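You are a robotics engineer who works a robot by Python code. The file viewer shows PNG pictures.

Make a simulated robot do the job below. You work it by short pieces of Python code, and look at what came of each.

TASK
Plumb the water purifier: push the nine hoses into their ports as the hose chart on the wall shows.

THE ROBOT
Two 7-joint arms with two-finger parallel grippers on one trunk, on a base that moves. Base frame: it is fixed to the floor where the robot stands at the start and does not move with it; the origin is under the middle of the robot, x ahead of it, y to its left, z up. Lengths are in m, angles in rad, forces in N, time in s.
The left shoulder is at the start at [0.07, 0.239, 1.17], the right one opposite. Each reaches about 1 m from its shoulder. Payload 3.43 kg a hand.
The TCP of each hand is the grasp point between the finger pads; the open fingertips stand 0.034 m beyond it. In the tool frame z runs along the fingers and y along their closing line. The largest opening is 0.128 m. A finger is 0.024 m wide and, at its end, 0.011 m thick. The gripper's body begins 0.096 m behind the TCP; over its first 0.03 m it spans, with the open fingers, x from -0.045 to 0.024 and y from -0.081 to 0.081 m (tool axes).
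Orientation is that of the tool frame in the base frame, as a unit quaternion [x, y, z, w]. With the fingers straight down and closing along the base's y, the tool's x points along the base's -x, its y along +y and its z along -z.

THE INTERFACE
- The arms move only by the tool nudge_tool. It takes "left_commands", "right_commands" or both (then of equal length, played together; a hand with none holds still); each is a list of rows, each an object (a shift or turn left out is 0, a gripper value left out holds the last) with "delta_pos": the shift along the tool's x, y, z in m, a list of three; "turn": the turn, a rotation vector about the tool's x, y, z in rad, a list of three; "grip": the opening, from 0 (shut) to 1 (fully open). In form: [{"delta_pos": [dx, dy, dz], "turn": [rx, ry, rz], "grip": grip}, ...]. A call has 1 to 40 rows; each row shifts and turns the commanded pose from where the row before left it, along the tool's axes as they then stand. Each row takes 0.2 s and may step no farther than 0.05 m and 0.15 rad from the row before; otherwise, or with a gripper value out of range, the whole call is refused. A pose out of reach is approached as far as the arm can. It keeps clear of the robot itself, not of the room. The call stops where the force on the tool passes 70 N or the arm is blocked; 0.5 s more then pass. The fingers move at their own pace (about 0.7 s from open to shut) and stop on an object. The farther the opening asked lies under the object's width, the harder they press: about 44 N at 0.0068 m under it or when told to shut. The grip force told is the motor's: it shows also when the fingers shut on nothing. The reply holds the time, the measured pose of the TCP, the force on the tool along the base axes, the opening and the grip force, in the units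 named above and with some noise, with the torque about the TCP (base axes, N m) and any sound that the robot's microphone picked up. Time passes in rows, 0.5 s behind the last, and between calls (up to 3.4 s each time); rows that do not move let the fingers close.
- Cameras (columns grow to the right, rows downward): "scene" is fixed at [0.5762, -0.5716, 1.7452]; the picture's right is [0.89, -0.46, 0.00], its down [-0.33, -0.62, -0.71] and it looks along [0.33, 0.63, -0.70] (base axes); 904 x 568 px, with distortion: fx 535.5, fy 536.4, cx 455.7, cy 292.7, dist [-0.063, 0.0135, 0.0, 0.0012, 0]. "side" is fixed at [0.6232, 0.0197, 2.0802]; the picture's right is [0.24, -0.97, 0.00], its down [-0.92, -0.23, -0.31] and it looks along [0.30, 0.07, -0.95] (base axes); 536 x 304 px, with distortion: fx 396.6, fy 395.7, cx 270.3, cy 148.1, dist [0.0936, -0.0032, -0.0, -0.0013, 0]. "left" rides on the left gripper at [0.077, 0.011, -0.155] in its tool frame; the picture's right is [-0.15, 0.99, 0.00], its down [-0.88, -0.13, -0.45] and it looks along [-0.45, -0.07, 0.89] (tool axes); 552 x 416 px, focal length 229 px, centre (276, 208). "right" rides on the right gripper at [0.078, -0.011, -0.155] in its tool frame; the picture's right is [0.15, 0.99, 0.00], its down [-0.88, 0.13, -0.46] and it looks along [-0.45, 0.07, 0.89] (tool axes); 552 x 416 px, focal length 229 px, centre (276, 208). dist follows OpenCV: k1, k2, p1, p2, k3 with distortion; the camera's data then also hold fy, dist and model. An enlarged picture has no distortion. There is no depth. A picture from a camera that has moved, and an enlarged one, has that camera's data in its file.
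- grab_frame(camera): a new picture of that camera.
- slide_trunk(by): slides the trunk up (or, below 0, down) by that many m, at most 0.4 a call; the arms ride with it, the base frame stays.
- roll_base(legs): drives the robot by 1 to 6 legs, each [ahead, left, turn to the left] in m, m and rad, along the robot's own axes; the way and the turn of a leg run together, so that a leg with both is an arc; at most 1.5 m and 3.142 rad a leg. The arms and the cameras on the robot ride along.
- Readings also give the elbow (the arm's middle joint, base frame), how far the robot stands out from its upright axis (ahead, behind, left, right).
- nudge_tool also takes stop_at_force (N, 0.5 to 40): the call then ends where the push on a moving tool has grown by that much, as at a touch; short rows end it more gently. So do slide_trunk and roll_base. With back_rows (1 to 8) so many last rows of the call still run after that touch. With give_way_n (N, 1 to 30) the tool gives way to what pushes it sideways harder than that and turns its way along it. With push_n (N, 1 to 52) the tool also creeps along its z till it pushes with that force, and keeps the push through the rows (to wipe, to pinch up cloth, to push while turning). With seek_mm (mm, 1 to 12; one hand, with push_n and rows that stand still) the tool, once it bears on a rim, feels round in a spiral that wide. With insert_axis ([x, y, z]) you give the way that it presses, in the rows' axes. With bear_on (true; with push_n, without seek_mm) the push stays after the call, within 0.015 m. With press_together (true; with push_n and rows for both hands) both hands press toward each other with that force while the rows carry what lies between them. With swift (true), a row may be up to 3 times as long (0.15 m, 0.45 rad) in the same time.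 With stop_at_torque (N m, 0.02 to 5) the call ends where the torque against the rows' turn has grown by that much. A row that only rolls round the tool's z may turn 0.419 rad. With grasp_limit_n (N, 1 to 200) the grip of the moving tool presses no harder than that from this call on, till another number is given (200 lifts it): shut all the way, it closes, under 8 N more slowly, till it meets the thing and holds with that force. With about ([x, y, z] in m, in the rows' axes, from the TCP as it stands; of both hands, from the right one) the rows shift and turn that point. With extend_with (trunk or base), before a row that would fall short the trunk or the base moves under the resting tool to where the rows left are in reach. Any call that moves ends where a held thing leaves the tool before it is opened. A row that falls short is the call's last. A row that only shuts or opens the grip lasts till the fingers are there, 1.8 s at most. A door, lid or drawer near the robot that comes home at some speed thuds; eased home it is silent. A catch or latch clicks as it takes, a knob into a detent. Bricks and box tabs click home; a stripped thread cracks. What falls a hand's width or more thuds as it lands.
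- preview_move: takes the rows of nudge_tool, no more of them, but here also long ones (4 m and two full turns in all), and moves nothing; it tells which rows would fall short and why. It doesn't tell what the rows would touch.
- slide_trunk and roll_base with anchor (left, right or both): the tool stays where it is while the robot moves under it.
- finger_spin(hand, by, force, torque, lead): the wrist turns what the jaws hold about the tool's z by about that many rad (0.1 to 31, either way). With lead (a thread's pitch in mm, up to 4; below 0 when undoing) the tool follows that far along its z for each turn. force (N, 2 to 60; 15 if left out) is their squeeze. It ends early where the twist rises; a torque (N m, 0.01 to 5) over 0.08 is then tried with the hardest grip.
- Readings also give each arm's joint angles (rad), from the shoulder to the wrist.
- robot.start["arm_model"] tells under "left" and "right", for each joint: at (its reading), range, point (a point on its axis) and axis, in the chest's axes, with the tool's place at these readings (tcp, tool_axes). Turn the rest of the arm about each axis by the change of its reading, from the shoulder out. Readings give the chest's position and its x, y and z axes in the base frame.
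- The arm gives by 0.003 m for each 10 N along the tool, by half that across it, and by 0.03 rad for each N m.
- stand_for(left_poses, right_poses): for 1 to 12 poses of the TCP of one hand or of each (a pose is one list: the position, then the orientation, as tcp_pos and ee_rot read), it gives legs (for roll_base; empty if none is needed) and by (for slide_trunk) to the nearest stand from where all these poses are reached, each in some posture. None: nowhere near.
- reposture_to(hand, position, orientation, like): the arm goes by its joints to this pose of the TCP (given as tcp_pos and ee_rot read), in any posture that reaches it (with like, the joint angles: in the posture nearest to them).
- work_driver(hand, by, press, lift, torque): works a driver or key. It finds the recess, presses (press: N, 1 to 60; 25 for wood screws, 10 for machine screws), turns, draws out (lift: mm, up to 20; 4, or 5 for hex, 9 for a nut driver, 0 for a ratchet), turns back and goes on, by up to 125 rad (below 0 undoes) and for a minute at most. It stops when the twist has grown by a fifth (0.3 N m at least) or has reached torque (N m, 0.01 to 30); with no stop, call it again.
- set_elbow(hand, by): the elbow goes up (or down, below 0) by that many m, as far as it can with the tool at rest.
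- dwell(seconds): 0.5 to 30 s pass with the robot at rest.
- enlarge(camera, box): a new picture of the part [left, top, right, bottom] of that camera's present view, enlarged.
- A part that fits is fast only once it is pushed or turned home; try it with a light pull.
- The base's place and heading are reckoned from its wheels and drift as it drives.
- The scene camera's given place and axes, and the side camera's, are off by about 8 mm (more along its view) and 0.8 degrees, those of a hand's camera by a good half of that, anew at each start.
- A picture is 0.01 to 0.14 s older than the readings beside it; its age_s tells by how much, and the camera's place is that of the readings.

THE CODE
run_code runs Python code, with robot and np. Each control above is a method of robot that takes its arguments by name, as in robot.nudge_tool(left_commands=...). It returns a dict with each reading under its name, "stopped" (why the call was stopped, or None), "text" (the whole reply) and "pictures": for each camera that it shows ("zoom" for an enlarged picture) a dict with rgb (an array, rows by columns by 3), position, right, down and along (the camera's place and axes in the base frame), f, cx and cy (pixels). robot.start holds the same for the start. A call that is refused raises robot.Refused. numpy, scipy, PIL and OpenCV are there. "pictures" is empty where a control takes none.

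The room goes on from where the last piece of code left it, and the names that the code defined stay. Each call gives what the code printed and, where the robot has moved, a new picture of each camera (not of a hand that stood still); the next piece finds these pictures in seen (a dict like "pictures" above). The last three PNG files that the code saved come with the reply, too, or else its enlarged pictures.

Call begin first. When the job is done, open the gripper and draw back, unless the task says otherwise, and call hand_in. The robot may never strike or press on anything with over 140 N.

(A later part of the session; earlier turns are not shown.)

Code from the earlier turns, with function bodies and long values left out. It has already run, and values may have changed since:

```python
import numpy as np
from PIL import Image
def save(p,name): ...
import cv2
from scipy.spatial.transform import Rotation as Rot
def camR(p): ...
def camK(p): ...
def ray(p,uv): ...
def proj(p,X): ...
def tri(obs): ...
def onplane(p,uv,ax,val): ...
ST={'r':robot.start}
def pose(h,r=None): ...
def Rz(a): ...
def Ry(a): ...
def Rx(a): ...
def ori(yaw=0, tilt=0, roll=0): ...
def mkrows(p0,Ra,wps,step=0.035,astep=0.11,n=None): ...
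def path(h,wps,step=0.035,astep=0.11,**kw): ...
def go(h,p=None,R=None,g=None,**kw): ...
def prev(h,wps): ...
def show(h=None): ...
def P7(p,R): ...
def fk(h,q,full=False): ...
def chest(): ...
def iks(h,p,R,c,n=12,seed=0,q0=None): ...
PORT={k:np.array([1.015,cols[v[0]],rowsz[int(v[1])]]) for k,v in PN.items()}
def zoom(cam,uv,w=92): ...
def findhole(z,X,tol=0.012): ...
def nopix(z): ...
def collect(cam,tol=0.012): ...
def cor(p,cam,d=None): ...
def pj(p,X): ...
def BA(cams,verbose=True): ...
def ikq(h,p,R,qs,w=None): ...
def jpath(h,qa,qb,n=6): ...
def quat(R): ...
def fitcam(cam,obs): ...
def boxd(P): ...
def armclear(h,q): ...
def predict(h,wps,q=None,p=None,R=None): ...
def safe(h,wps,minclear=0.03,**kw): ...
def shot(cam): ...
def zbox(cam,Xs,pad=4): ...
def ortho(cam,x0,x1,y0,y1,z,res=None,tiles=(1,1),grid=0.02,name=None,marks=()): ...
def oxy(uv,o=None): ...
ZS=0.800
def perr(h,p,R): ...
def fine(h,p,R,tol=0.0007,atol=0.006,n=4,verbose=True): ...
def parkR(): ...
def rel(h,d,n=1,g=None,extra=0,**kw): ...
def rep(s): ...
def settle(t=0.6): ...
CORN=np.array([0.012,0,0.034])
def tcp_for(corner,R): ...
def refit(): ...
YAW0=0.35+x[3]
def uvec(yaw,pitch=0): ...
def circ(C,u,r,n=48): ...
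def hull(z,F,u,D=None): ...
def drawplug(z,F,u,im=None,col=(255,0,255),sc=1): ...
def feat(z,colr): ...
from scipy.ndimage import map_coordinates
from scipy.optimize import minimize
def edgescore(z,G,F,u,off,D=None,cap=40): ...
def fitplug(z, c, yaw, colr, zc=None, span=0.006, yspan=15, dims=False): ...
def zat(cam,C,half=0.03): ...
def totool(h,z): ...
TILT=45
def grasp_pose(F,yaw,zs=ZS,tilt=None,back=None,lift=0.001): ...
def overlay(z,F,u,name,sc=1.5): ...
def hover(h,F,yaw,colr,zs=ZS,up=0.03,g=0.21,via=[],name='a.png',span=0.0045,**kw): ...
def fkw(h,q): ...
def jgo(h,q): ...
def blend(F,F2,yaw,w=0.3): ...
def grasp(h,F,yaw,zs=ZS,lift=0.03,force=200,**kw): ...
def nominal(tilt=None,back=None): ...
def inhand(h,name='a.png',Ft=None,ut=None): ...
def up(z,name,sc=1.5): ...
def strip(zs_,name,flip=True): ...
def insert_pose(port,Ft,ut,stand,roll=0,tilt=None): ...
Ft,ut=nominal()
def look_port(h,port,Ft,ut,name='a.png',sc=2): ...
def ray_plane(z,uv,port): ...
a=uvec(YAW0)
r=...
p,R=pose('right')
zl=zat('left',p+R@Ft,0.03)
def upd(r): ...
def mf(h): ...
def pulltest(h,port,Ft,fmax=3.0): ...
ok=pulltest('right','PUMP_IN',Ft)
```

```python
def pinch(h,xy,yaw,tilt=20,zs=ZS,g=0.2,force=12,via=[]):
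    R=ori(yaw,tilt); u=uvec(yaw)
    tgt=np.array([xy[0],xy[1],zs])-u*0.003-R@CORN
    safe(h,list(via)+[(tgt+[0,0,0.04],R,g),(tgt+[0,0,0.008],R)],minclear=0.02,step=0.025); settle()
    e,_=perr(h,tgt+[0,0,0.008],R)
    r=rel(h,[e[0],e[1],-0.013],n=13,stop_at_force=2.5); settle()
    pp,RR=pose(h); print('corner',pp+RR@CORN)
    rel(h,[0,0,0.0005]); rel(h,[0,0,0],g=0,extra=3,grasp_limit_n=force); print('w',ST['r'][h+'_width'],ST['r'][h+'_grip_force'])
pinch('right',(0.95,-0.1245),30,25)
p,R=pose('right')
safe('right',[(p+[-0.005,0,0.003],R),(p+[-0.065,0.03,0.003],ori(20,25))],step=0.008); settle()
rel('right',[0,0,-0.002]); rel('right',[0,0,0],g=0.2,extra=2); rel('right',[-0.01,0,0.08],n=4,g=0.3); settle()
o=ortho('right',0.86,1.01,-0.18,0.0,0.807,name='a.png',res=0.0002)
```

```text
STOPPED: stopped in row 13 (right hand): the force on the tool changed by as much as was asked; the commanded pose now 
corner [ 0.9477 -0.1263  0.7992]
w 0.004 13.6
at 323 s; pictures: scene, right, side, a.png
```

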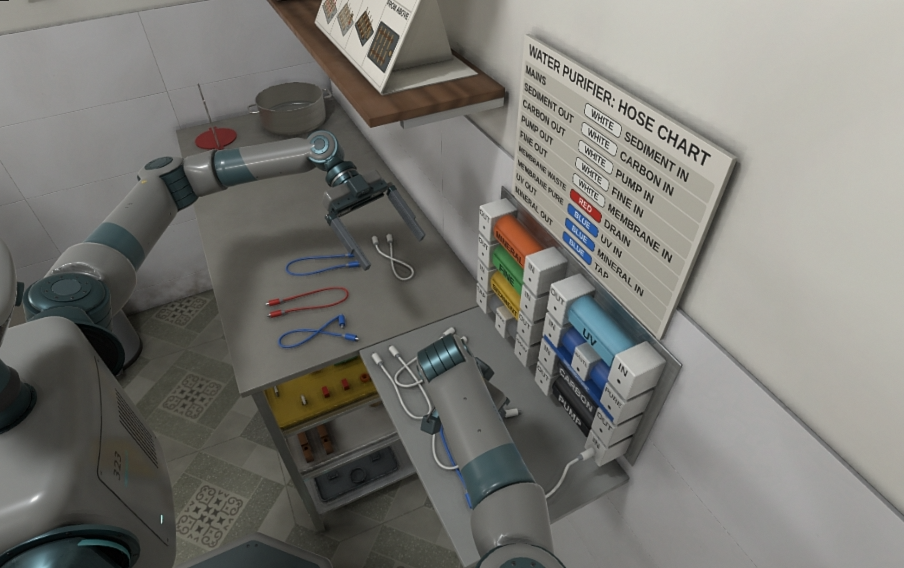

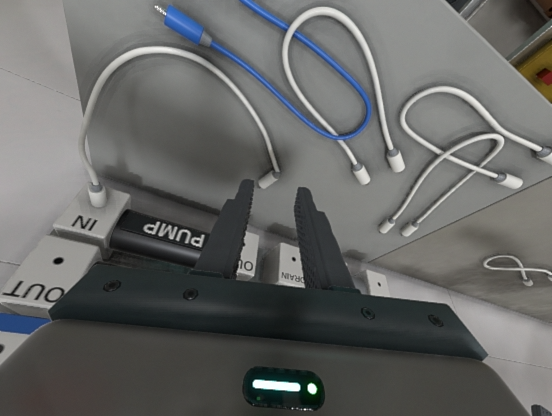

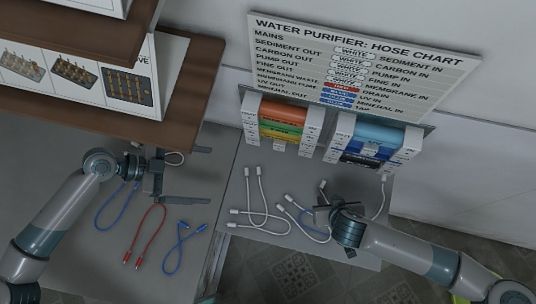

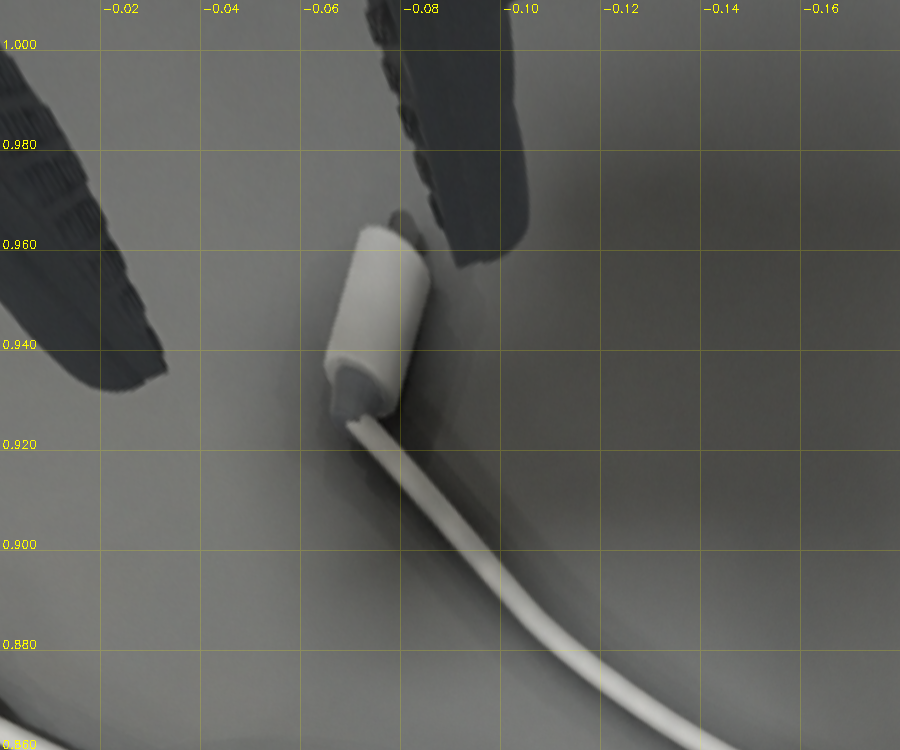

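```python
MS={'left':[],'right':[]}
_settle=settle
def settle(t=0.6):
    r=upd(robot.dwell(seconds=t)); return r
def sample_mount(h,z):
    q=totool(h,z); MS[h].append(np.r_[q['position'],Rot.from_matrix(camR(q)).as_rotvec()])
def toolcam(h,z):
    m=np.median(MS[h],0); q=dict(z); q['position']=m[:3]; q['right'],q['down'],q['along']=Rot.from_rotvec(m[3:]).as_matrix().T; return q
def picpose(h,z):
    m=np.median(MS[h],0); R=camR(z)@Rot.from_rotvec(m[3:]).as_matrix().T
    return z['position']-R@m[:3],R
_zat=zat
def zat(cam,C,half=0.03):
    z=_zat(cam,C,half)
    if cam in MS: sample_mount(cam,z)
    return z
def locate(cam,c,yaw,colr,zs=ZS,name='a.png',span=0.006,yspan=15):
    z=zat(cam,[c[0],c[1],zs+0.007],0.025); F,yw,s=fitplug(z,c,yaw,colr,zc=zs+0.007,span=span,yspan=yspan)
    print('located',F,round(yw,1),'score',round(s,2)); overlay(z,F,uvec(yw),name,sc=1); return F,yw
F,yw=locate('right',(0.946,-0.0755),-15,'w',name='b.png')
F2,y2=hover('right',F,yw,'w')
for i in range(6):
    settle(0.5); sample_mount('right',shot('right')); sample_mount('left',shot('left'))
print(np.array(MS['right'])); print(np.array(MS['left']))
```

```text
located [ 0.9579 -0.0786  0.807 ] -15.5 score 0.72
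plug [ 0.9598 -0.08    0.807 ] -15.3 score 0.7 shift mm [ 1.9 -1.3  0. ]
[[ 0.0834 -0.0103 -0.1581 -0.3918 -0.3357  1.3926]
 [ 0.0831 -0.0112 -0.1567 -0.3967 -0.3378  1.391 ]
 [ 0.0832 -0.011  -0.1567 -0.3956 -0.3389  1.3899]
 [ 0.0832 -0.0111 -0.1567 -0.3956 -0.339   1.3898]
 [ 0.0832 -0.0111 -0.1567 -0.3955 -0.3389  1.3898]
 [ 0.0832 -0.011  -0.1567 -0.3955 -0.3389  1.3898]
 [ 0.0832 -0.011  -0.1567 -0.3955 -0.3389  1.3899]
 [ 0.0832 -0.011  -0.1567 -0.3956 -0.3389  1.3898]]
[[ 0.0744  0.0083 -0.1554 -0.3537 -0.4095  1.6813]
 [ 0.0744  0.0082 -0.1553 -0.3537 -0.4094  1.6812]
 [ 0.0744  0.0082 -0.1553 -0.3537 -0.4094  1.6812]
 [ 0.0744  0.0082 -0.1553 -0.3537 -0.4094  1.6812]
 [ 0.0744  0.0082 -0.1553 -0.3537 -0.4094  1.6812]
 [ 0.0744  0.0082 -0.1553 -0.3537 -0.4094  1.6812]]
at 328 s; pictures: scene, right, side, b.png, a.png
```

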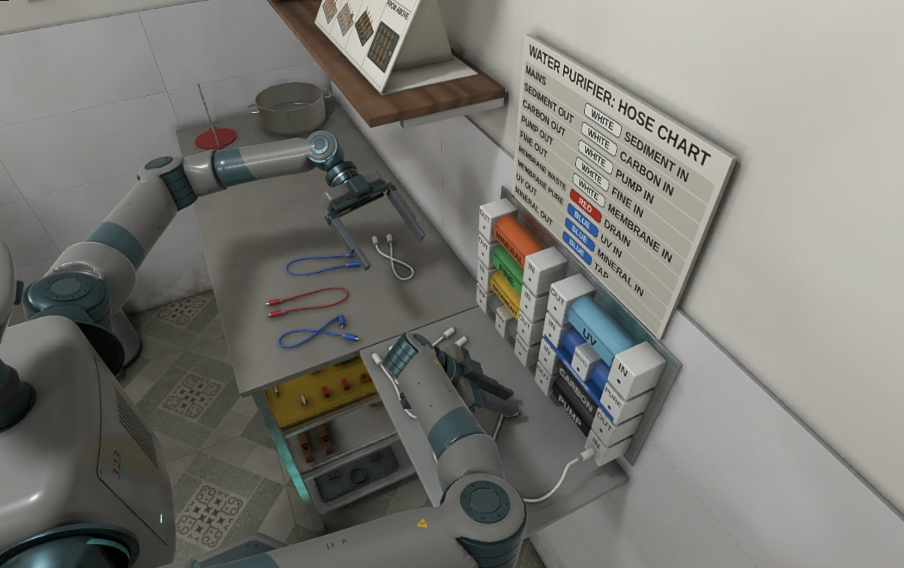

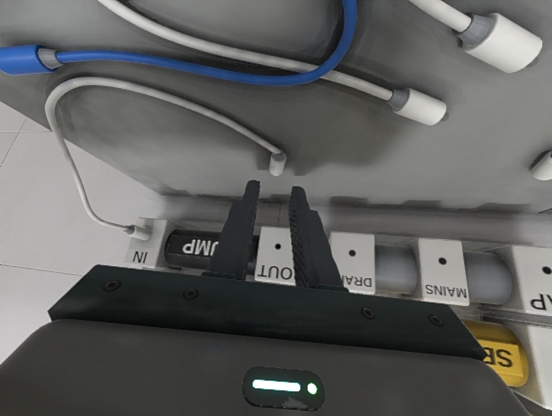

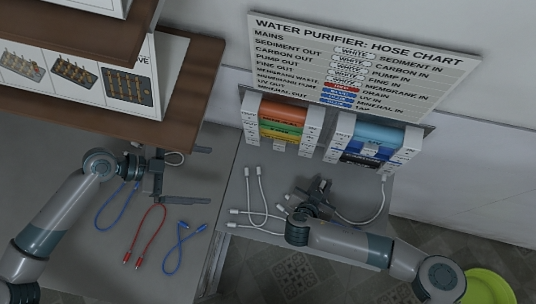

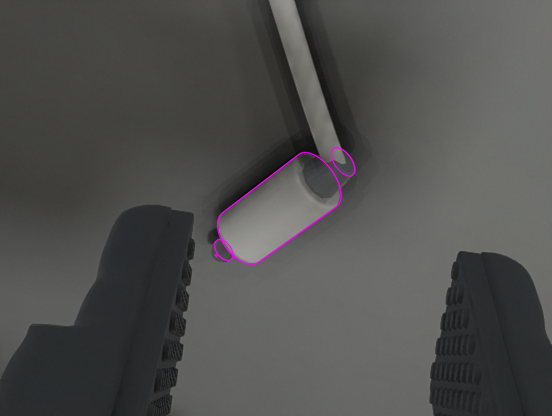

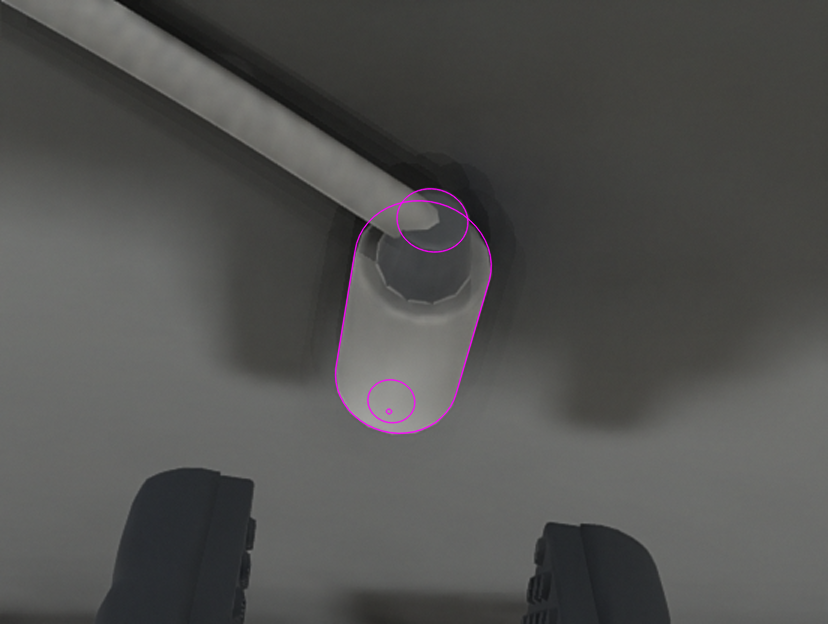

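```python
MS['right']=MS['right'][:3]; MS['left']=MS['left'][:1]
def toolcam(h,z):
    m=np.mean(MS[h],0); q=dict(z); q['position']=m[:3]; q['right'],q['down'],q['along']=Rot.from_rotvec(m[3:]).as_matrix().T; return q
def picpose(h,z):
    m=np.mean(MS[h],0); R=camR(z)@Rot.from_rotvec(m[3:]).as_matrix().T
    return z['position']-R@m[:3],R
def look_port(h,port,Ft,ut,name='a.png',sc=2):
    z=cor(robot.enlarge(camera=h,box=[232,160,324,229])['pictures']['zoom'],h); sample_mount(h,z)
    p,R=picpose(h,z)
    im=cv2.resize(np.asarray(z['rgb']).astype(np.uint8),None,fx=sc,fy=sc,interpolation=cv2.INTER_CUBIC)
    im=np.clip((im/255.)**0.75*255,0,255).astype(np.uint8)
    drawplug(z,p+R@Ft,R@ut,im,sc=sc)
    def pl(X,col): 
        uv=pj(z,X)[0]; cv2.polylines(im,[np.round(((uv+0.5)*sc-0.5)*16).astype(np.int32)],True,col,1,cv2.LINE_AA,4)
    pl(circ(p+R@(Ft-ut*0.026),R@ut,0.005),(0,255,255))
    if port: pl(circ(PORT[port],uvec(YAW0),0.0032),(0,255,0)); print('hole model px',((pj(z,PORT[port])[0][0]+0.5)*sc-0.5).round(0)-[300,100])
    Image.fromarray(im[100:700,300:850]).save(name); ST['z']=z; return z
grasp('right',blend(F,F2,yw,0.5),(yw+y2)/2)
Ft,ut=nominal()
p,R=insert_pose('CARB_OUT',Ft,ut,0.034)
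safe('right',[([0.90,-0.12,0.93],ori(-5,45)),([0.91,-0.22,0.98],R),(p,R)],step=0.015); settle(); show('right')
z=look_port('right','CARB_OUT',Ft,ut)
p,R=pose('right'); zl=zat('left',p+R@Ft,0.03); overlay(zl,p+R@Ft,R@ut,'b.png',sc=1.5)
```

```text
STOPPED: stopped in row 10 (right hand): the force on the tool changed by as much as was asked; the commanded pose now 
corner [ 0.9401 -0.0747  0.7993] err mm [-1.2  0.6  1.6] F [0.4, 0.0, 0.7]
w 0.0125 gf 43.9 F [-0.5, -0.3, 0.4]
w 0.0125
right p [ 0.937  -0.2473  0.975 ] z [ 0.7075  0.0015 -0.7068] y [-0.0037  1.     -0.0015] F [-0.2, -0.2, -0.8] w 0.0125 gf 44.0 elb [0.6392, -0.5605, 1.1816] q [1.587, 0.686, -1.695, 1.97, 0.75, -1.29, 1.445]
hole model px [155. 456.]
at 342 s; pictures: scene, right, side, a.png, b.png
```

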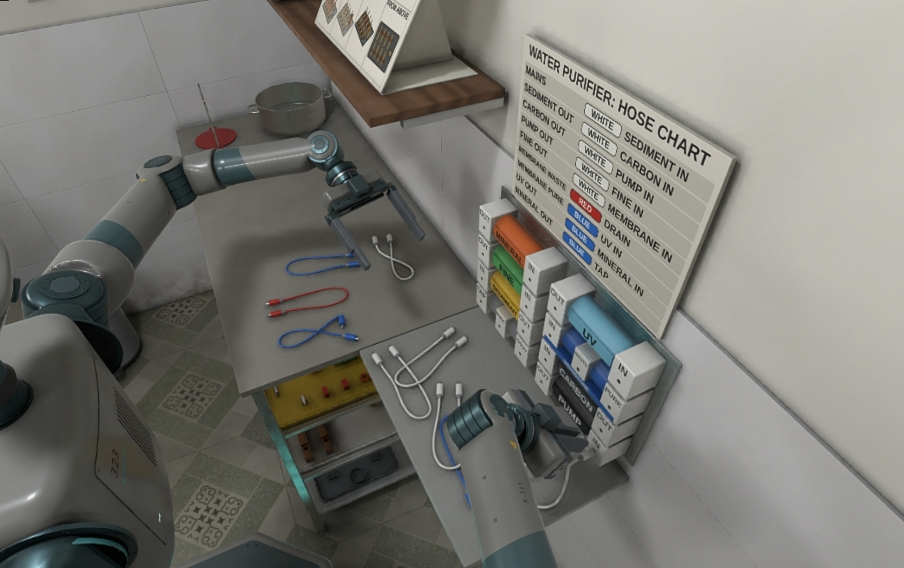

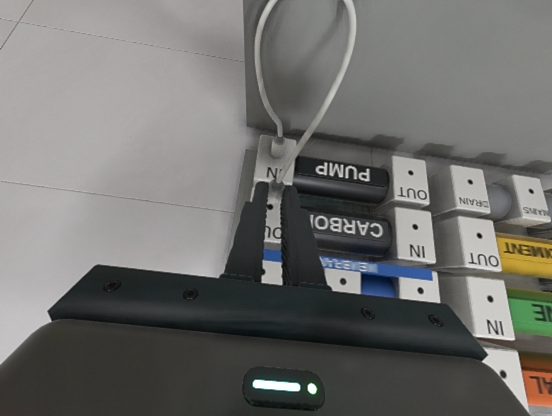

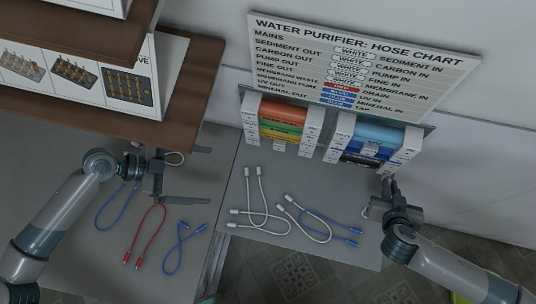

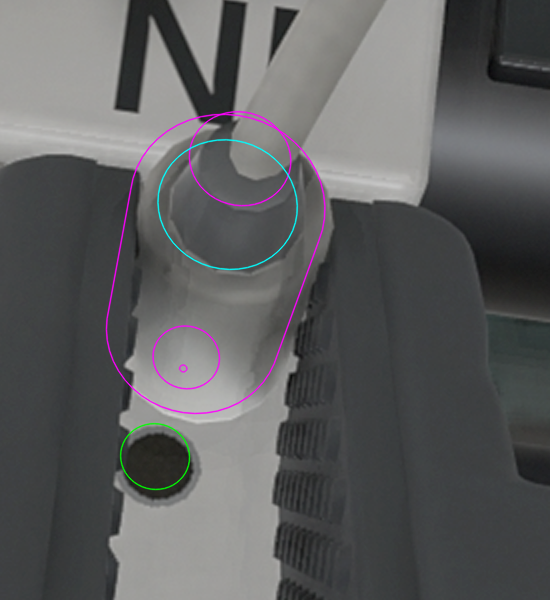

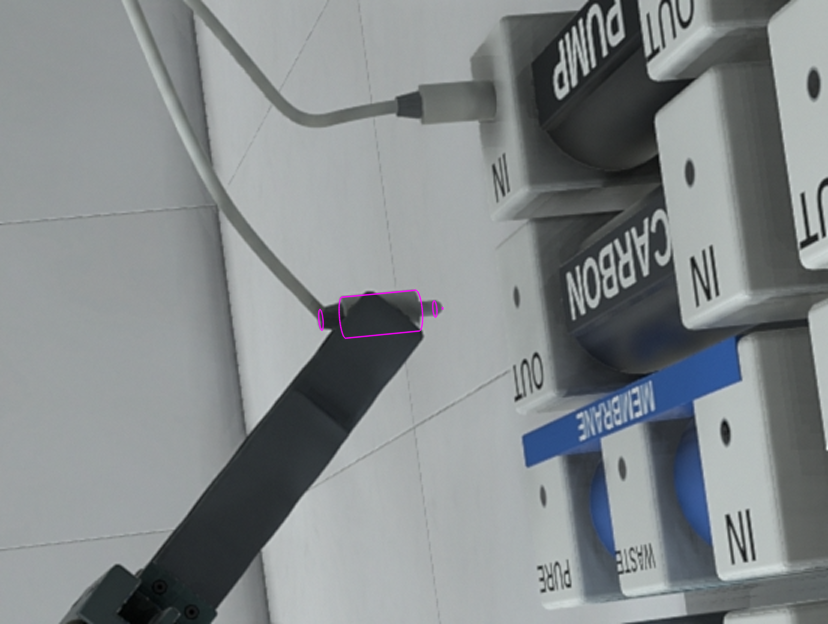

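```python
def holepx(z,port):
    g=cv2.GaussianBlur(cv2.cvtColor(np.asarray(z['rgb']).astype(np.uint8),cv2.COLOR_RGB2GRAY).astype(np.float32),(0,0),0.8)
    c0=pj(z,PORT[port])[0][0]; ring=pj(z,circ(PORT[port],uvec(YAW0),0.0031,36))[0]-c0
    best=None
    for du in np.arange(-16,16.1,0.5):
        for dv in np.arange(-16,16.1,0.5):
            c=c0+[du,dv]; i=map_coordinates(g,(c+ring*0.85).T[::-1],order=1); o=map_coordinates(g,(c+ring*1.18).T[::-1],order=1)
            s=np.tanh((o-i)/50).mean()-0.004*max(0,i.mean()-60)
            if best is None or s>best[0]: best=(s,c)
    return best[1],best[0]
def insert(h,port,Ft,ut,dpx=(12,8),hole=None,fmax=19,release=True,retreat=(-0.035,0,0.045),gopen=0.22):
    a=uvec(YAW0); z=ST['z']; p,R=picpose(h,z); F=p+R@Ft
    uv,dep=pj(z,F); F=F+(z['right']*dpx[0]+z['down']*dpx[1])/2*dep[0]/z['f']
    if hole is None:
        c,s=holepx(z,port); print('hole px',((c+0.5)*2-0.5).round(0)-[300,100],'score',round(s,2))
        H=ray_plane(z,c,port) if s>0.45 else PORT[port]
    elif isinstance(hole,str): H=PORT[port]
    else: H=ray_plane(z,(np.array(hole)+[300,100]+0.5)/2-0.5,port)
    d=H-F; lat=d-a*(d@a); print('lat mm',(lat*1000).round(1),'gap',round(d@a*1000,1))
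    assert np.linalg.norm(lat)<0.006
    rel(h,lat+a*(d@a-0.0135),n=4); settle()
    return push(h,port,Ft,fmax,release,retreat,gopen)
def push(h,port,Ft,fmax=19,release=True,retreat=(-0.035,0,0.045),gopen=0.22):
    a=uvec(YAW0); log=[]; n0=len(ST.get('heard',[])); ok=False
    for i in range(40):
        f=mf(h); fl=f-a*(f@a)
        rel(h,a*0.0012+(np.clip(fl*0.00014,-0.0006,0.0006) if np.linalg.norm(fl)>0.8 else 0),extra=2); p,R=pose(h); f=mf(h)
        gap=(PORT[port]-(p+R@Ft))@a; log.append('%.1f:(%.0f,%.0f,%.0f)'%(gap*1000,*f))
        if gap>0.0085 and -f@a>9: print('not entering'); break
        if -f@a>fmax: ok=len(ST.get('heard',[]))>n0; break
        if gap<-0.005: print('too deep, no stop'); break
    print(' '.join(log))
    if not ok:
        print('NOT SEATED'); return False
    if not pulltest(h,port,Ft): print('PULL FAILED'); return False
    if release:
        rel(h,[0,0,0],g=gopen,extra=2); rel(h,retreat,n=4); settle()
    DONE.append(port); print('DONE',DONE); return True
DONE=['PUMP_IN']
insert('right','CARB_OUT',Ft,ut,dpx=(11,9))
up(zat('left',PORT['CARB_OUT']+[-0.03,0,-0.04],0.07),'b.png',sc=1.5)
```

```text
hole px [160. 467.] score 0.8
lat mm [ 0.  -0.8 -0.3] gap 35.1
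HEARD: snap
12.8:(0,0,0) 11.4:(0,0,-0) 10.8:(0,0,-0) 7.9:(0,0,-0) 6.9:(-0,0,-0) 6.7:(-1,-0,0) 5.5:(-2,0,-0) 5.2:(-3,1,-1) 5.1:(-4,0,-1) 3.6:(-6,0,-1) 3.2:(-7,0,-0) 3.0:(-8,1,-1) 1.9:(-10,0,-0) 1.7:(-11,0,1) -1.4:(-9,1,-1) -2.0:(-10,-0,-0) -2.1:(-12,-1,-0) -2.1:(-16,-1,0) -2.1:(-18,-2,1) -2.1:(-20,-1,0)
pull (gap mm,N) [(-2.1, -18.0), (-2.2, -12.9), (-2.1, -8.6), (-2.1, -3.0), (-2.0, 0.8), (-2.2, 2.2), (-2.1, 3.8)]
DONE ['PUMP_IN', 'CARB_OUT']
at 368 s; pictures: scene, right, side, b.png
```

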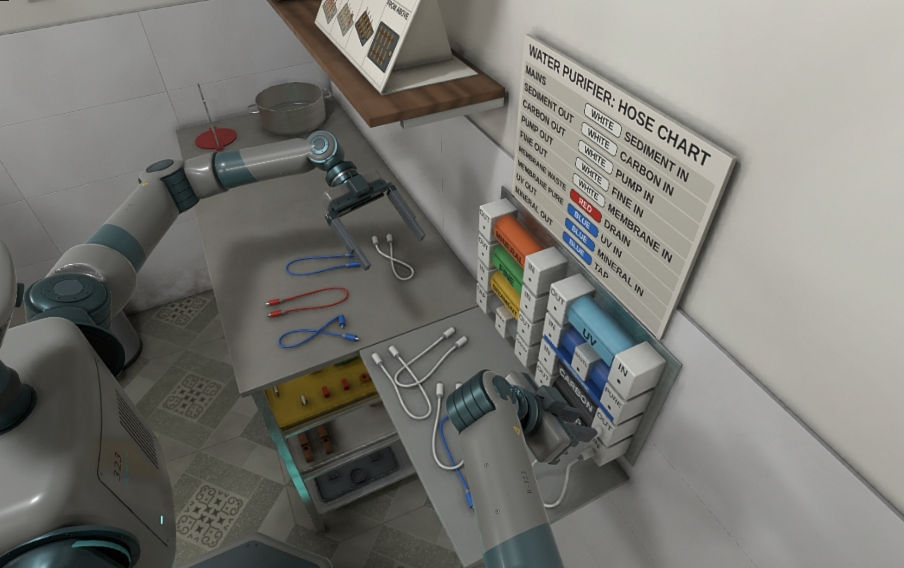

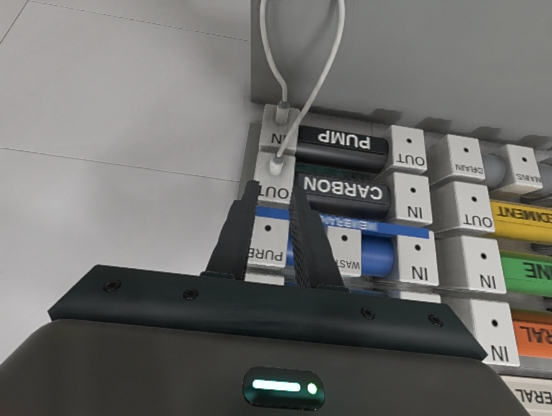

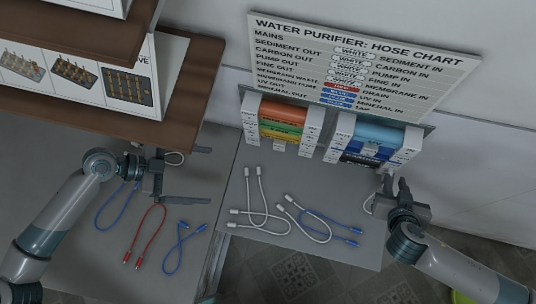

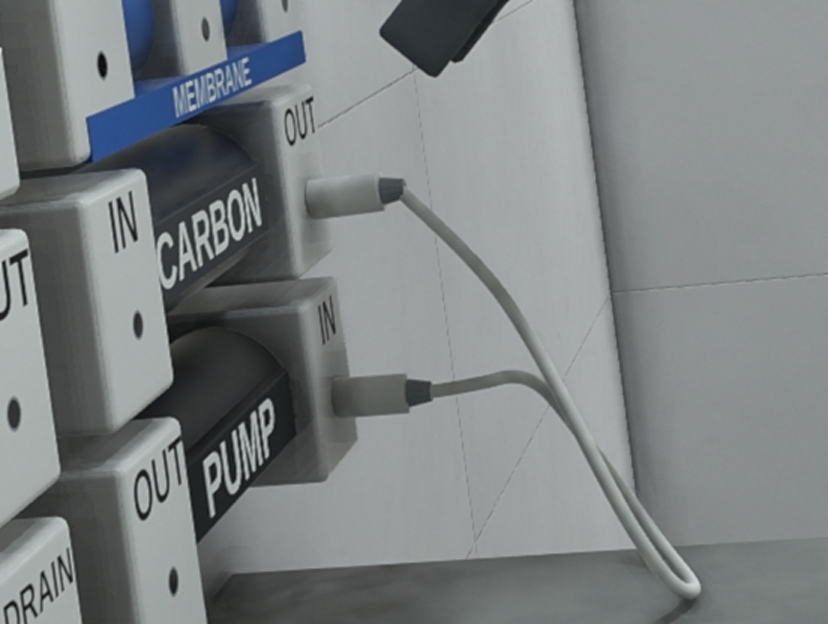

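```python
BACK=0.021
safe('right',[([0.86,-0.30,1.05],ori(20,45),0.8),([0.84,-0.45,1.03],ori(70,55))]); show('right')
safe('left',[([0.80,0.10,1.02],ori(-60,40),0.5),([0.85,-0.17,0.95],ori(-50,25))]); settle(); show('left')
F,yw=locate('left',(0.826,-0.207),-94,'b',name='b.png')
F2,y2=hover('left',F,yw,'b'); show('left')
```

```text
right p [ 0.8423 -0.4507  1.0304] z [ 0.2772  0.7707 -0.5738] y [-0.9396  0.3423  0.0057] F [-0.7, 0.4, 0.9] w 0.1023 gf 0.0 elb [0.4451, -0.7166, 1.1624] q [1.431, 1.271, -1.415, 1.62, 2.351, -1.035, -1.101]
left p [ 0.8469 -0.1702  0.9508] z [ 0.27   -0.3252 -0.9063] y [0.7694 0.6388 0.    ] F [0.3, 0.6, 0.1] w 0.0649 gf 0.0 elb [0.7095, 0.2393, 1.1353] q [1.499, 0.25, -1.471, 1.723, 1.264, -1.297, 0.613]
located [ 0.8258 -0.222   0.807 ] -93.9 score 0.84
plug [ 0.8251 -0.2212  0.807 ] -96.3 score 0.62 shift mm [-0.6  0.8  0. ]
left p [ 0.8319 -0.1854  0.8632] z [-0.0442 -0.707  -0.7058] y [ 0.9979 -0.0648  0.0024] F [0.4, -0.6, 0.4] w 0.0292 gf 0.0 elb [0.6791, 0.2817, 1.0233] q [1.211, 0.346, -1.379, 1.557, 1.635, -0.934, -0.593]
at 379 s; pictures: scene, right, left, side, b.png, a.png
```

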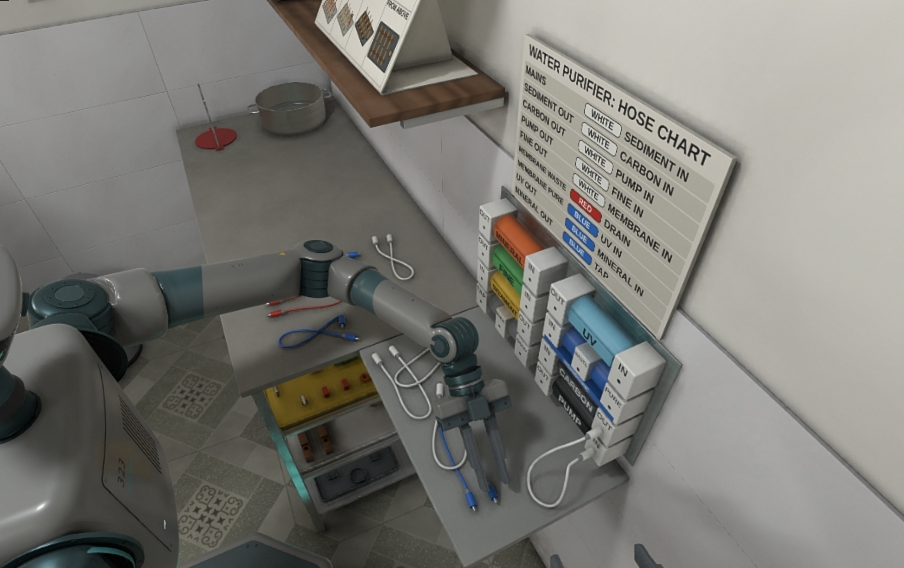

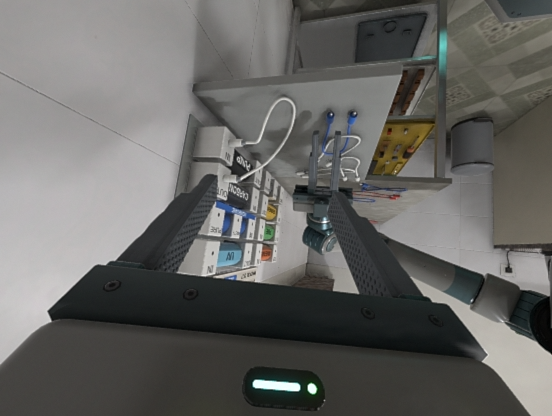

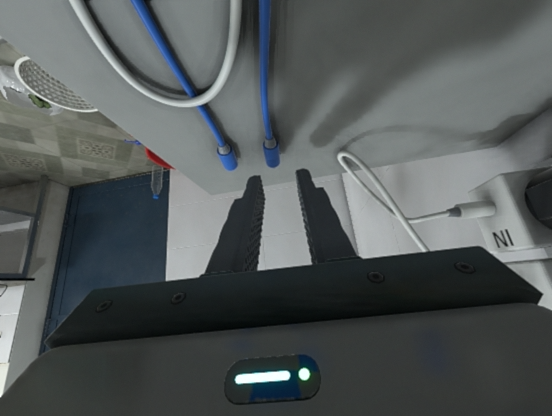

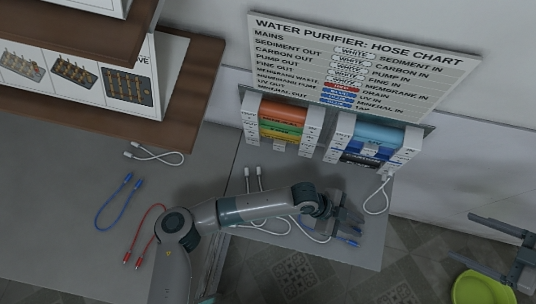

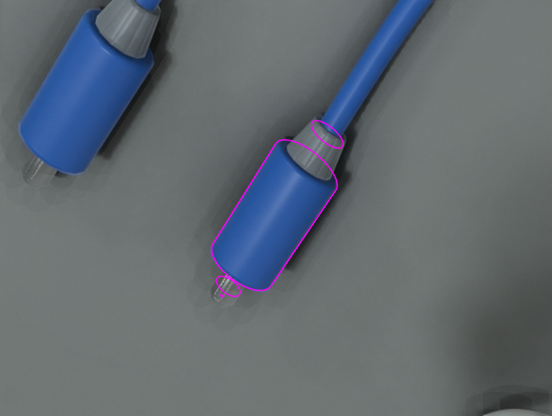

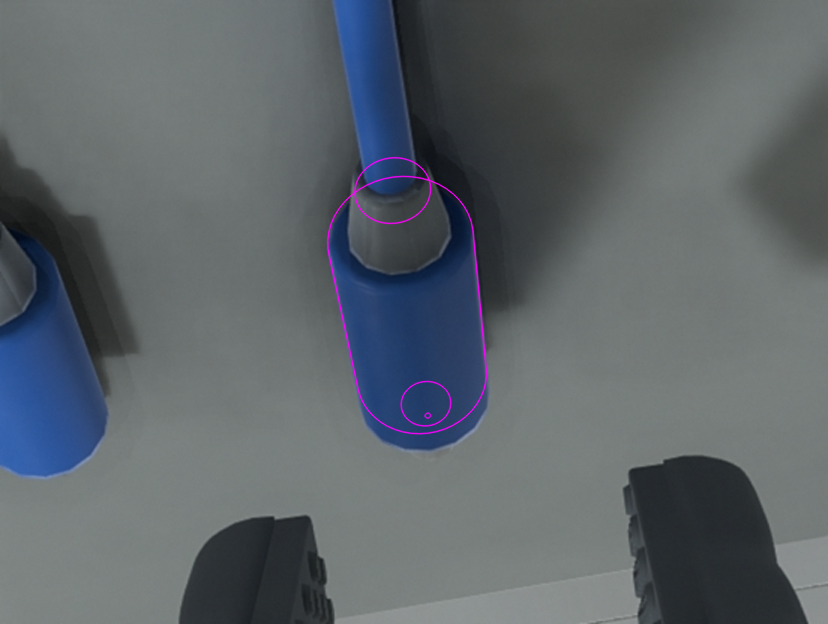

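```python
def fit3(zs_,F,yaw,colr,pitch=0,shift=True):
    # full pose from several views; each further view may be off by a small shift of its own
    Gs=[feat(z,colr) for z in zs_]; ss=[z['f']/((F-z['position'])@z['along']) for z in zs_]
    def mk(x):
        u=uvec(yaw+x[3]*3,pitch+x[4]*3); C=F-uvec(yaw,pitch)*0.013+x[:3]/1000; return C+u*0.013,u
    x=np.zeros(5+2*len(zs_))
    for sg,off in ((0.001,0.0018),(0.0005,0.001),(0.0002,0.0005)):
        Gb=[cv2.GaussianBlur(G,(0,0),max(0.7,sg*s)) for G,s in zip(Gs,ss)]
        def f(x):
            Fx,u=mk(x); t=0
            for i,(z,G,s) in enumerate(zip(zs_,Gb,ss)):
                d=x[5+2*i:7+2*i]; t+=-edgescore(z,G,Fx+(z['right']*d[0]+z['down']*d[1])/1000,u,max(1.2,off*s))+0.004*(d@d)*(4 if i==0 else 1)
            return t
        x=minimize(f,x,method='Powell',options=dict(xtol=0.02,ftol=1e-4,maxfev=2500)).x
    Fx,u=mk(x); ims=[]
    for i,z in enumerate(zs_):
        d=x[5+2*i:7+2*i]; Fi=Fx+(z['right']*d[0]+z['down']*d[1])/1000; c=pj(z,Fi-u*0.013)[0][0]
        im=drawplug(z,Fi,u); w=int(ss[i]*0.03); M=np.array([[200/w,0,200-c[0]*200/w],[0,200/w,200-c[1]*200/w]]); ims.append(cv2.warpAffine(im,M,(400,400),flags=cv2.INTER_CUBIC))
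    Image.fromarray(np.hstack(ims)).save('a.png')
    print('fit3',Fx,'yaw',round(yaw+x[3]*3,1),'pitch',round(pitch+x[4]*3,1),'shifts',x[5:].round(1),'score',round(-f(x)/len(zs_),2))
    return Fx,yaw+x[3]*3,pitch+x[4]*3
c=F-uvec(yw)*0.013
zz=[zat('left',c,0.025),zat('right',c,0.025),zat('scene',c,0.025)]
F3,y3,p3=fit3(zz,F,yw,'b')
```

```text
fit3 [ 0.8251 -0.2213  0.8098] yaw -96.1 pitch 8.5 shifts [ 0.   0.1  0.7 -0.7  0.  -1.1] score 0.78
at 379 s; pictures: a.png
```

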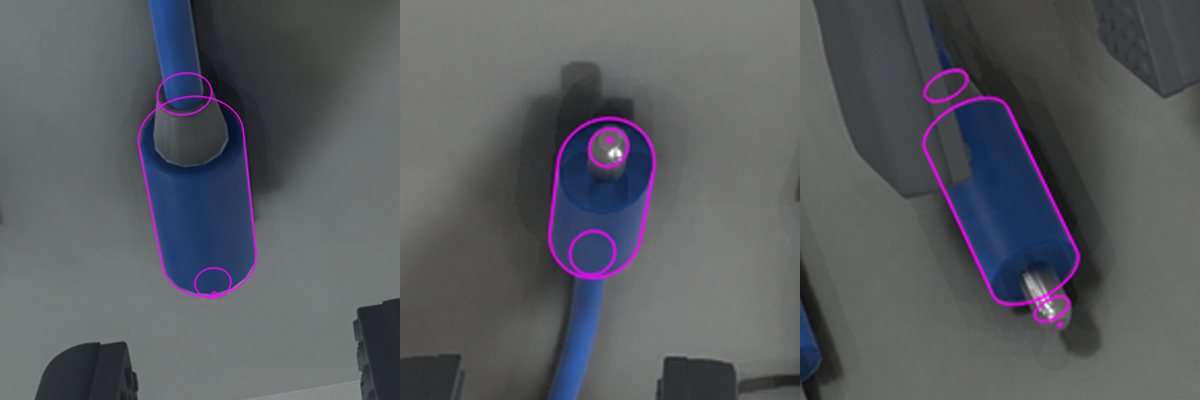

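```python
HELD={}
def grasp(h,F,yaw,pitch=0,zs=ZS,lift=0.03,force=200,tilt=None):
    tilt=(tilt or TILT)+pitch
    p,R=grasp_pose(F,yaw,zs,tilt=tilt,back=BACK-0.006*np.sin(np.radians(pitch)))
    go(h,p+[0,0,0.005],R,step=0.012); settle()
    e,a=perr(h,p+[0,0,0.005],R)
    if np.linalg.norm(e[:2])>0.0012: rel(h,[e[0],e[1],0]); settle()
    r=rel(h,[0,0,-0.010],n=12,stop_at_force=2.5); settle()
    pp,RR=pose(h); print('corner',pp+RR@CORN,'err mm',((p-pp)*1000).round(1))
    if r['stopped']: rel(h,[0,0,0.001])
    rel(h,[0,0,0],g=0,extra=2,grasp_limit_n=force)
    pp,RR=pose(h); u=uvec(yaw,pitch)
    # plug relative to the fingertip corner, which stands about 0.5 mm over the surface
    corner=pp+RR@CORN; corner[2]=zs+0.0004
    Fw=np.array([F[0],F[1],zs+0.007+0.026*np.sin(np.radians(max(pitch,0)))*0.9])
    Ft=CORN+RR.T@(Fw-corner); Ft[1]=0; ut=RR.T@u; ut[1]=0; ut/=np.linalg.norm(ut)
    HELD[h]=(Ft,ut); print('w',ST['r'][h+'_width'],'Ft',Ft,'nominal',nominal()[0])
    if lift: rel(h,[0,0,lift],n=max(2,int(lift/0.012))); settle()
    return Ft,ut
Ft,ut=grasp('left',F3,-95.5,pitch=8)
z=look_port('left',None,Ft,ut)
p,R=pose('left'); overlay(zat('scene',p+R@Ft,0.02),p+R@Ft,R@ut,'b.png',sc=1)
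```

```text
STOPPED: stopped in row 10 (left hand): the force on the tool changed by as much as was asked; the commanded pose now l
corner [ 0.8281 -0.1999  0.8002] err mm [-1.1 -1.4  0.8]
w 0.0125 Ft [-0.0091  0.      0.0456] nominal [-0.0071  0.      0.0446]
at 389 s; pictures: scene, left, side, a.png, b.png
```

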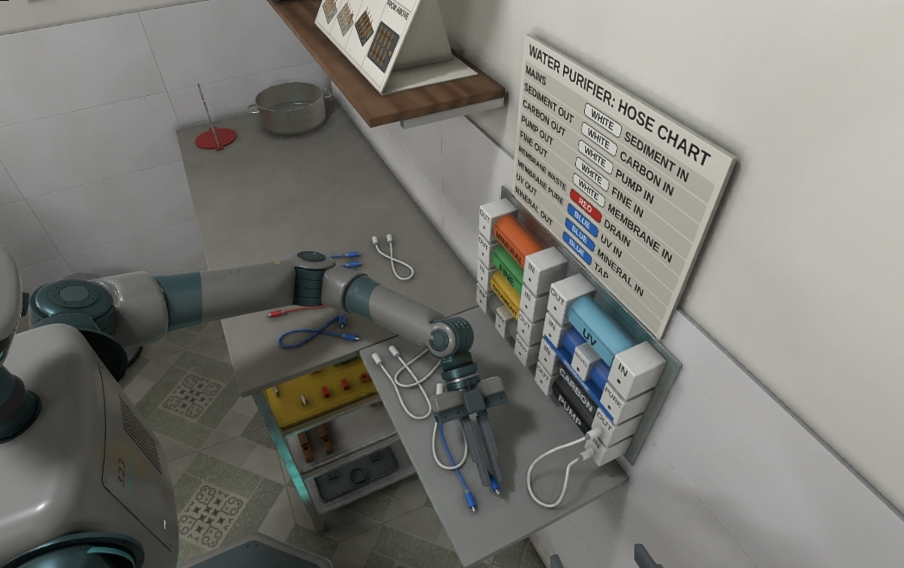

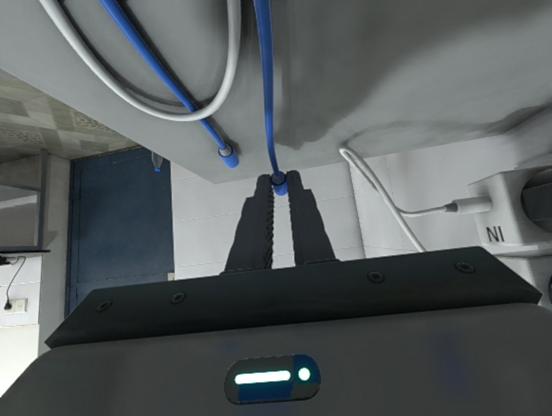

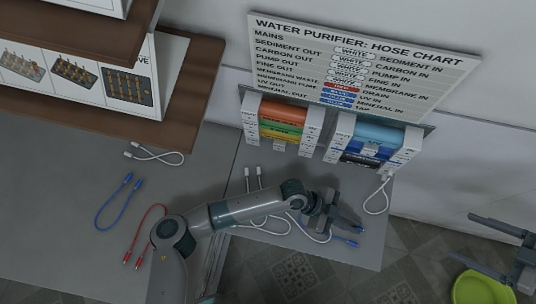

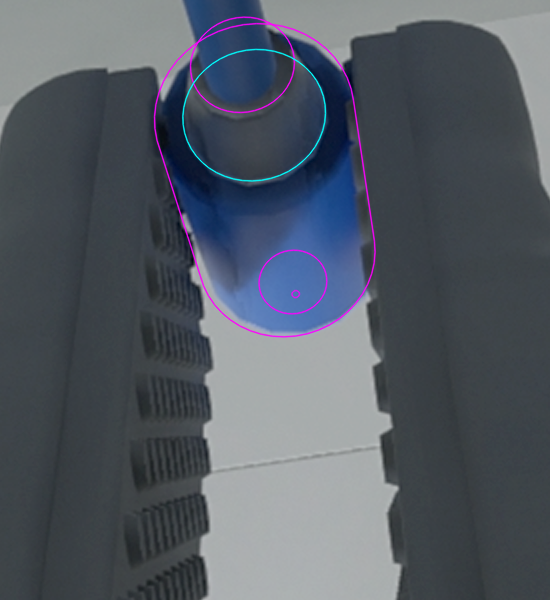

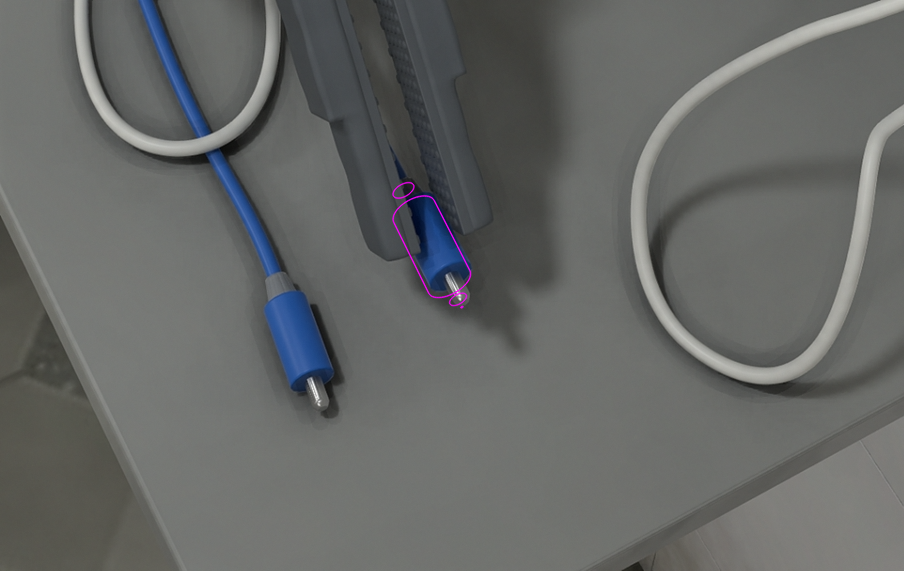

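```python
def small(z,w=552): 
    im=np.asarray(z['rgb']).astype(np.uint8); q=dict(z); q['rgb']=cv2.resize(im,(w,int(im.shape[0]*w/im.shape[1])),interpolation=cv2.INTER_AREA); return q
VB=[[0.72,-0.27,0.8],[0.95,-0.27,0.8],[0.72,0.08,0.8],[0.95,0.08,0.8],[0.83,-0.05,1.0]]
zz=[]
for p in ([0.83,-0.15,0.96],[0.825,-0.08,1.05],[0.82,-0.05,1.11],[0.82,-0.03,1.16]):
    safe('left',[(p,ori(-75,50))],step=0.01); settle(); zz.append(small(zbox('scene',VB),600))
strip(zz,'a.png'); show('left')
```

```text
clearance now (np.float64(0.043), 'upper', 'forearm') predicted (np.float64(0.041), 'upper', 'forearm')
NOT MOVED: clearance (np.float64(0.008), 'upper', 'forearm') [ 1.5295  0.7091 -1.1095  1.896   1.7755 -1.1214 -0.1064]
Traceback (most recent call last):
  File "code58", line 6, in <module>
    safe('left',[(p,ori(-75,50))],step=0.01); settle(); zz.append(small(zbox('scene',VB),600))
    ~~~~^^^^^^^^^^^^^^^^^^^^^^^^^^^^^^^^^^^^
  File "code20", line 32, in safe
    print('NOT MOVED: clearance',worst,q); raise RuntimeError('clear')
                                           ^^^^^^^^^^^^^^^^^^^^^^^^^^^
RuntimeError: clear
at 399 s; pictures: scene, left, side, 962_zoom.png, 967_zoom.png, 972_zoom.png
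```

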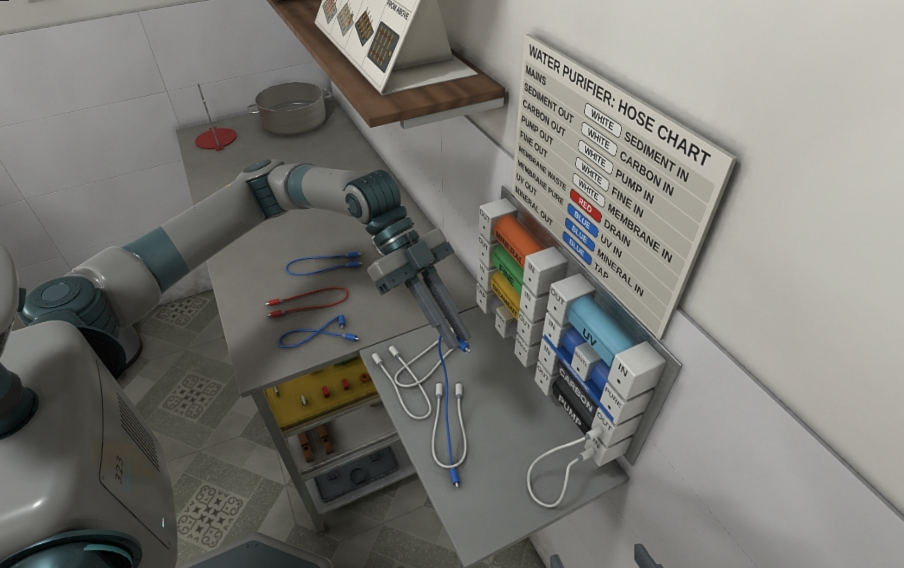

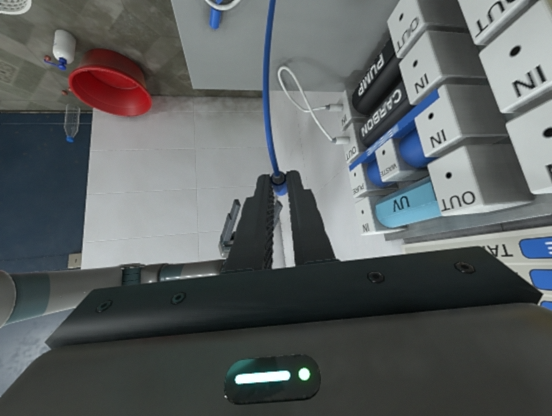

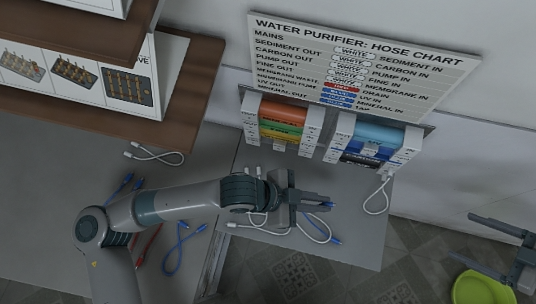

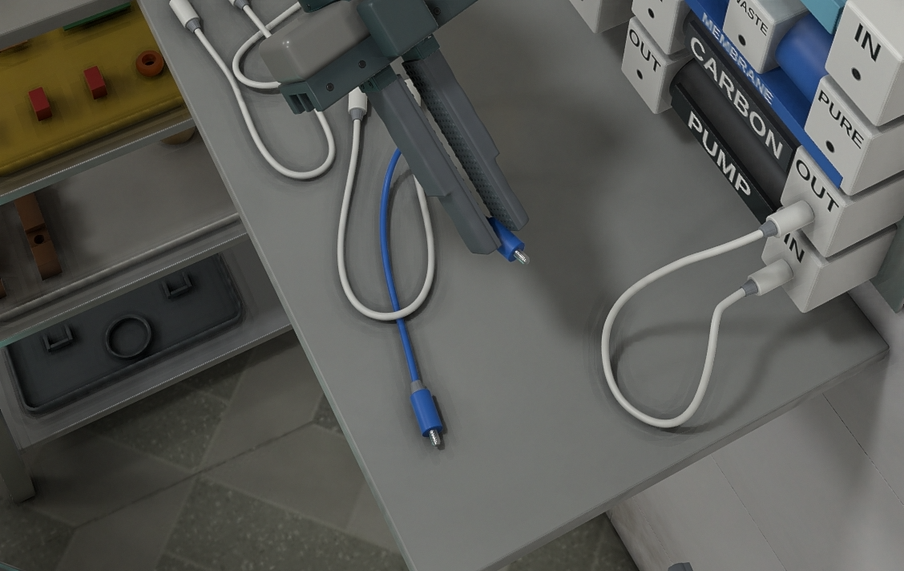

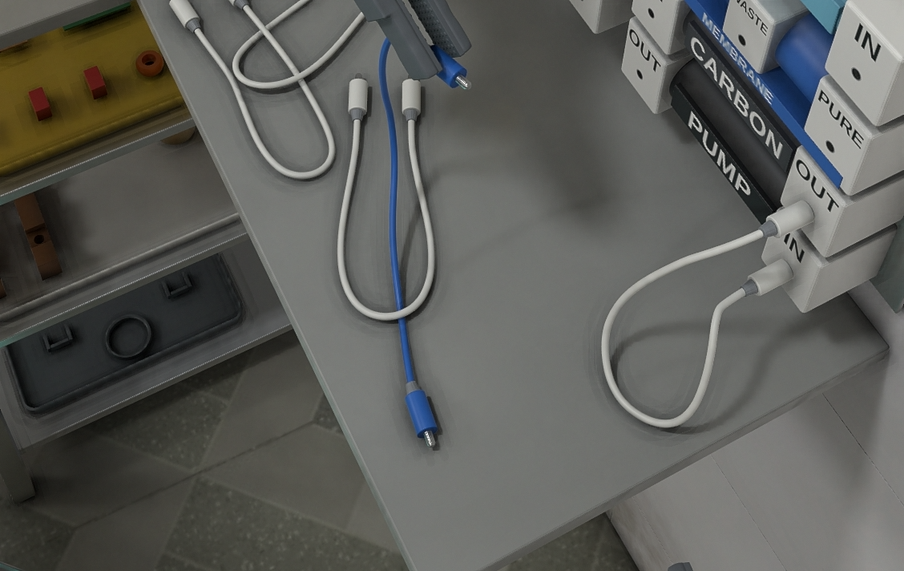

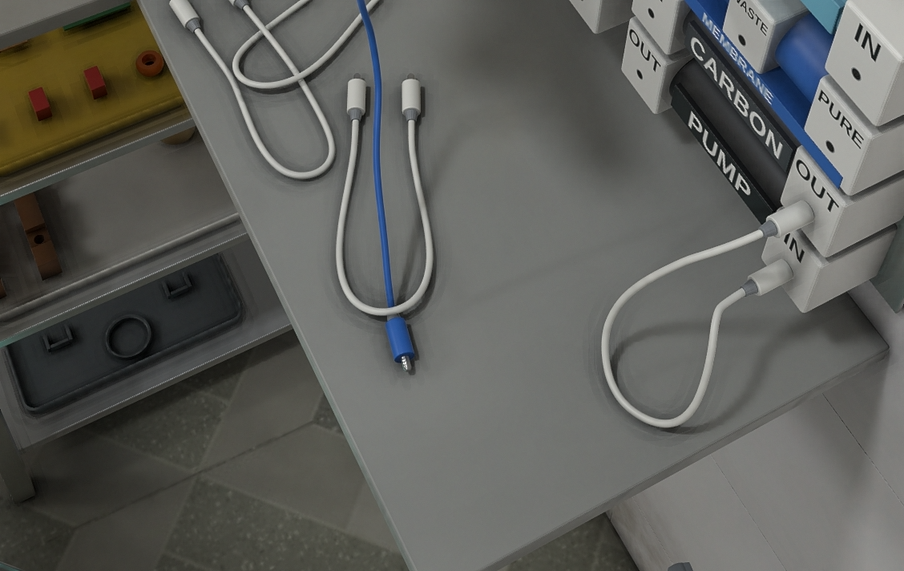

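```python
zz=[]
for p,R in (([0.83,-0.04,1.115],ori(-35,50)),([0.84,-0.03,1.15],ori(-20,55)),([0.84,-0.03,1.19],ori(-15,55)),([0.84,-0.04,1.225],ori(-15,55))):
    try: safe('left',[(p,R)],step=0.008)
    except RuntimeError: break
    settle(); zz.append(small(zbox('scene',VB),600))
strip(zz,'a.png'); show('left')
```

```text
left p [ 0.8393 -0.0393  1.2244] z [ 0.7878 -0.2167 -0.5765] y [ 0.2642  0.9645 -0.0015] F [0.1, 0.2, -0.3] w 0.0125 gf 43.7 elb [0.6732, 0.3351, 1.2587] q [1.773, 0.48, -1.218, 2.131, 1.014, -1.646, 1.295]
at 410 s; pictures: scene, left, side, a.png
```

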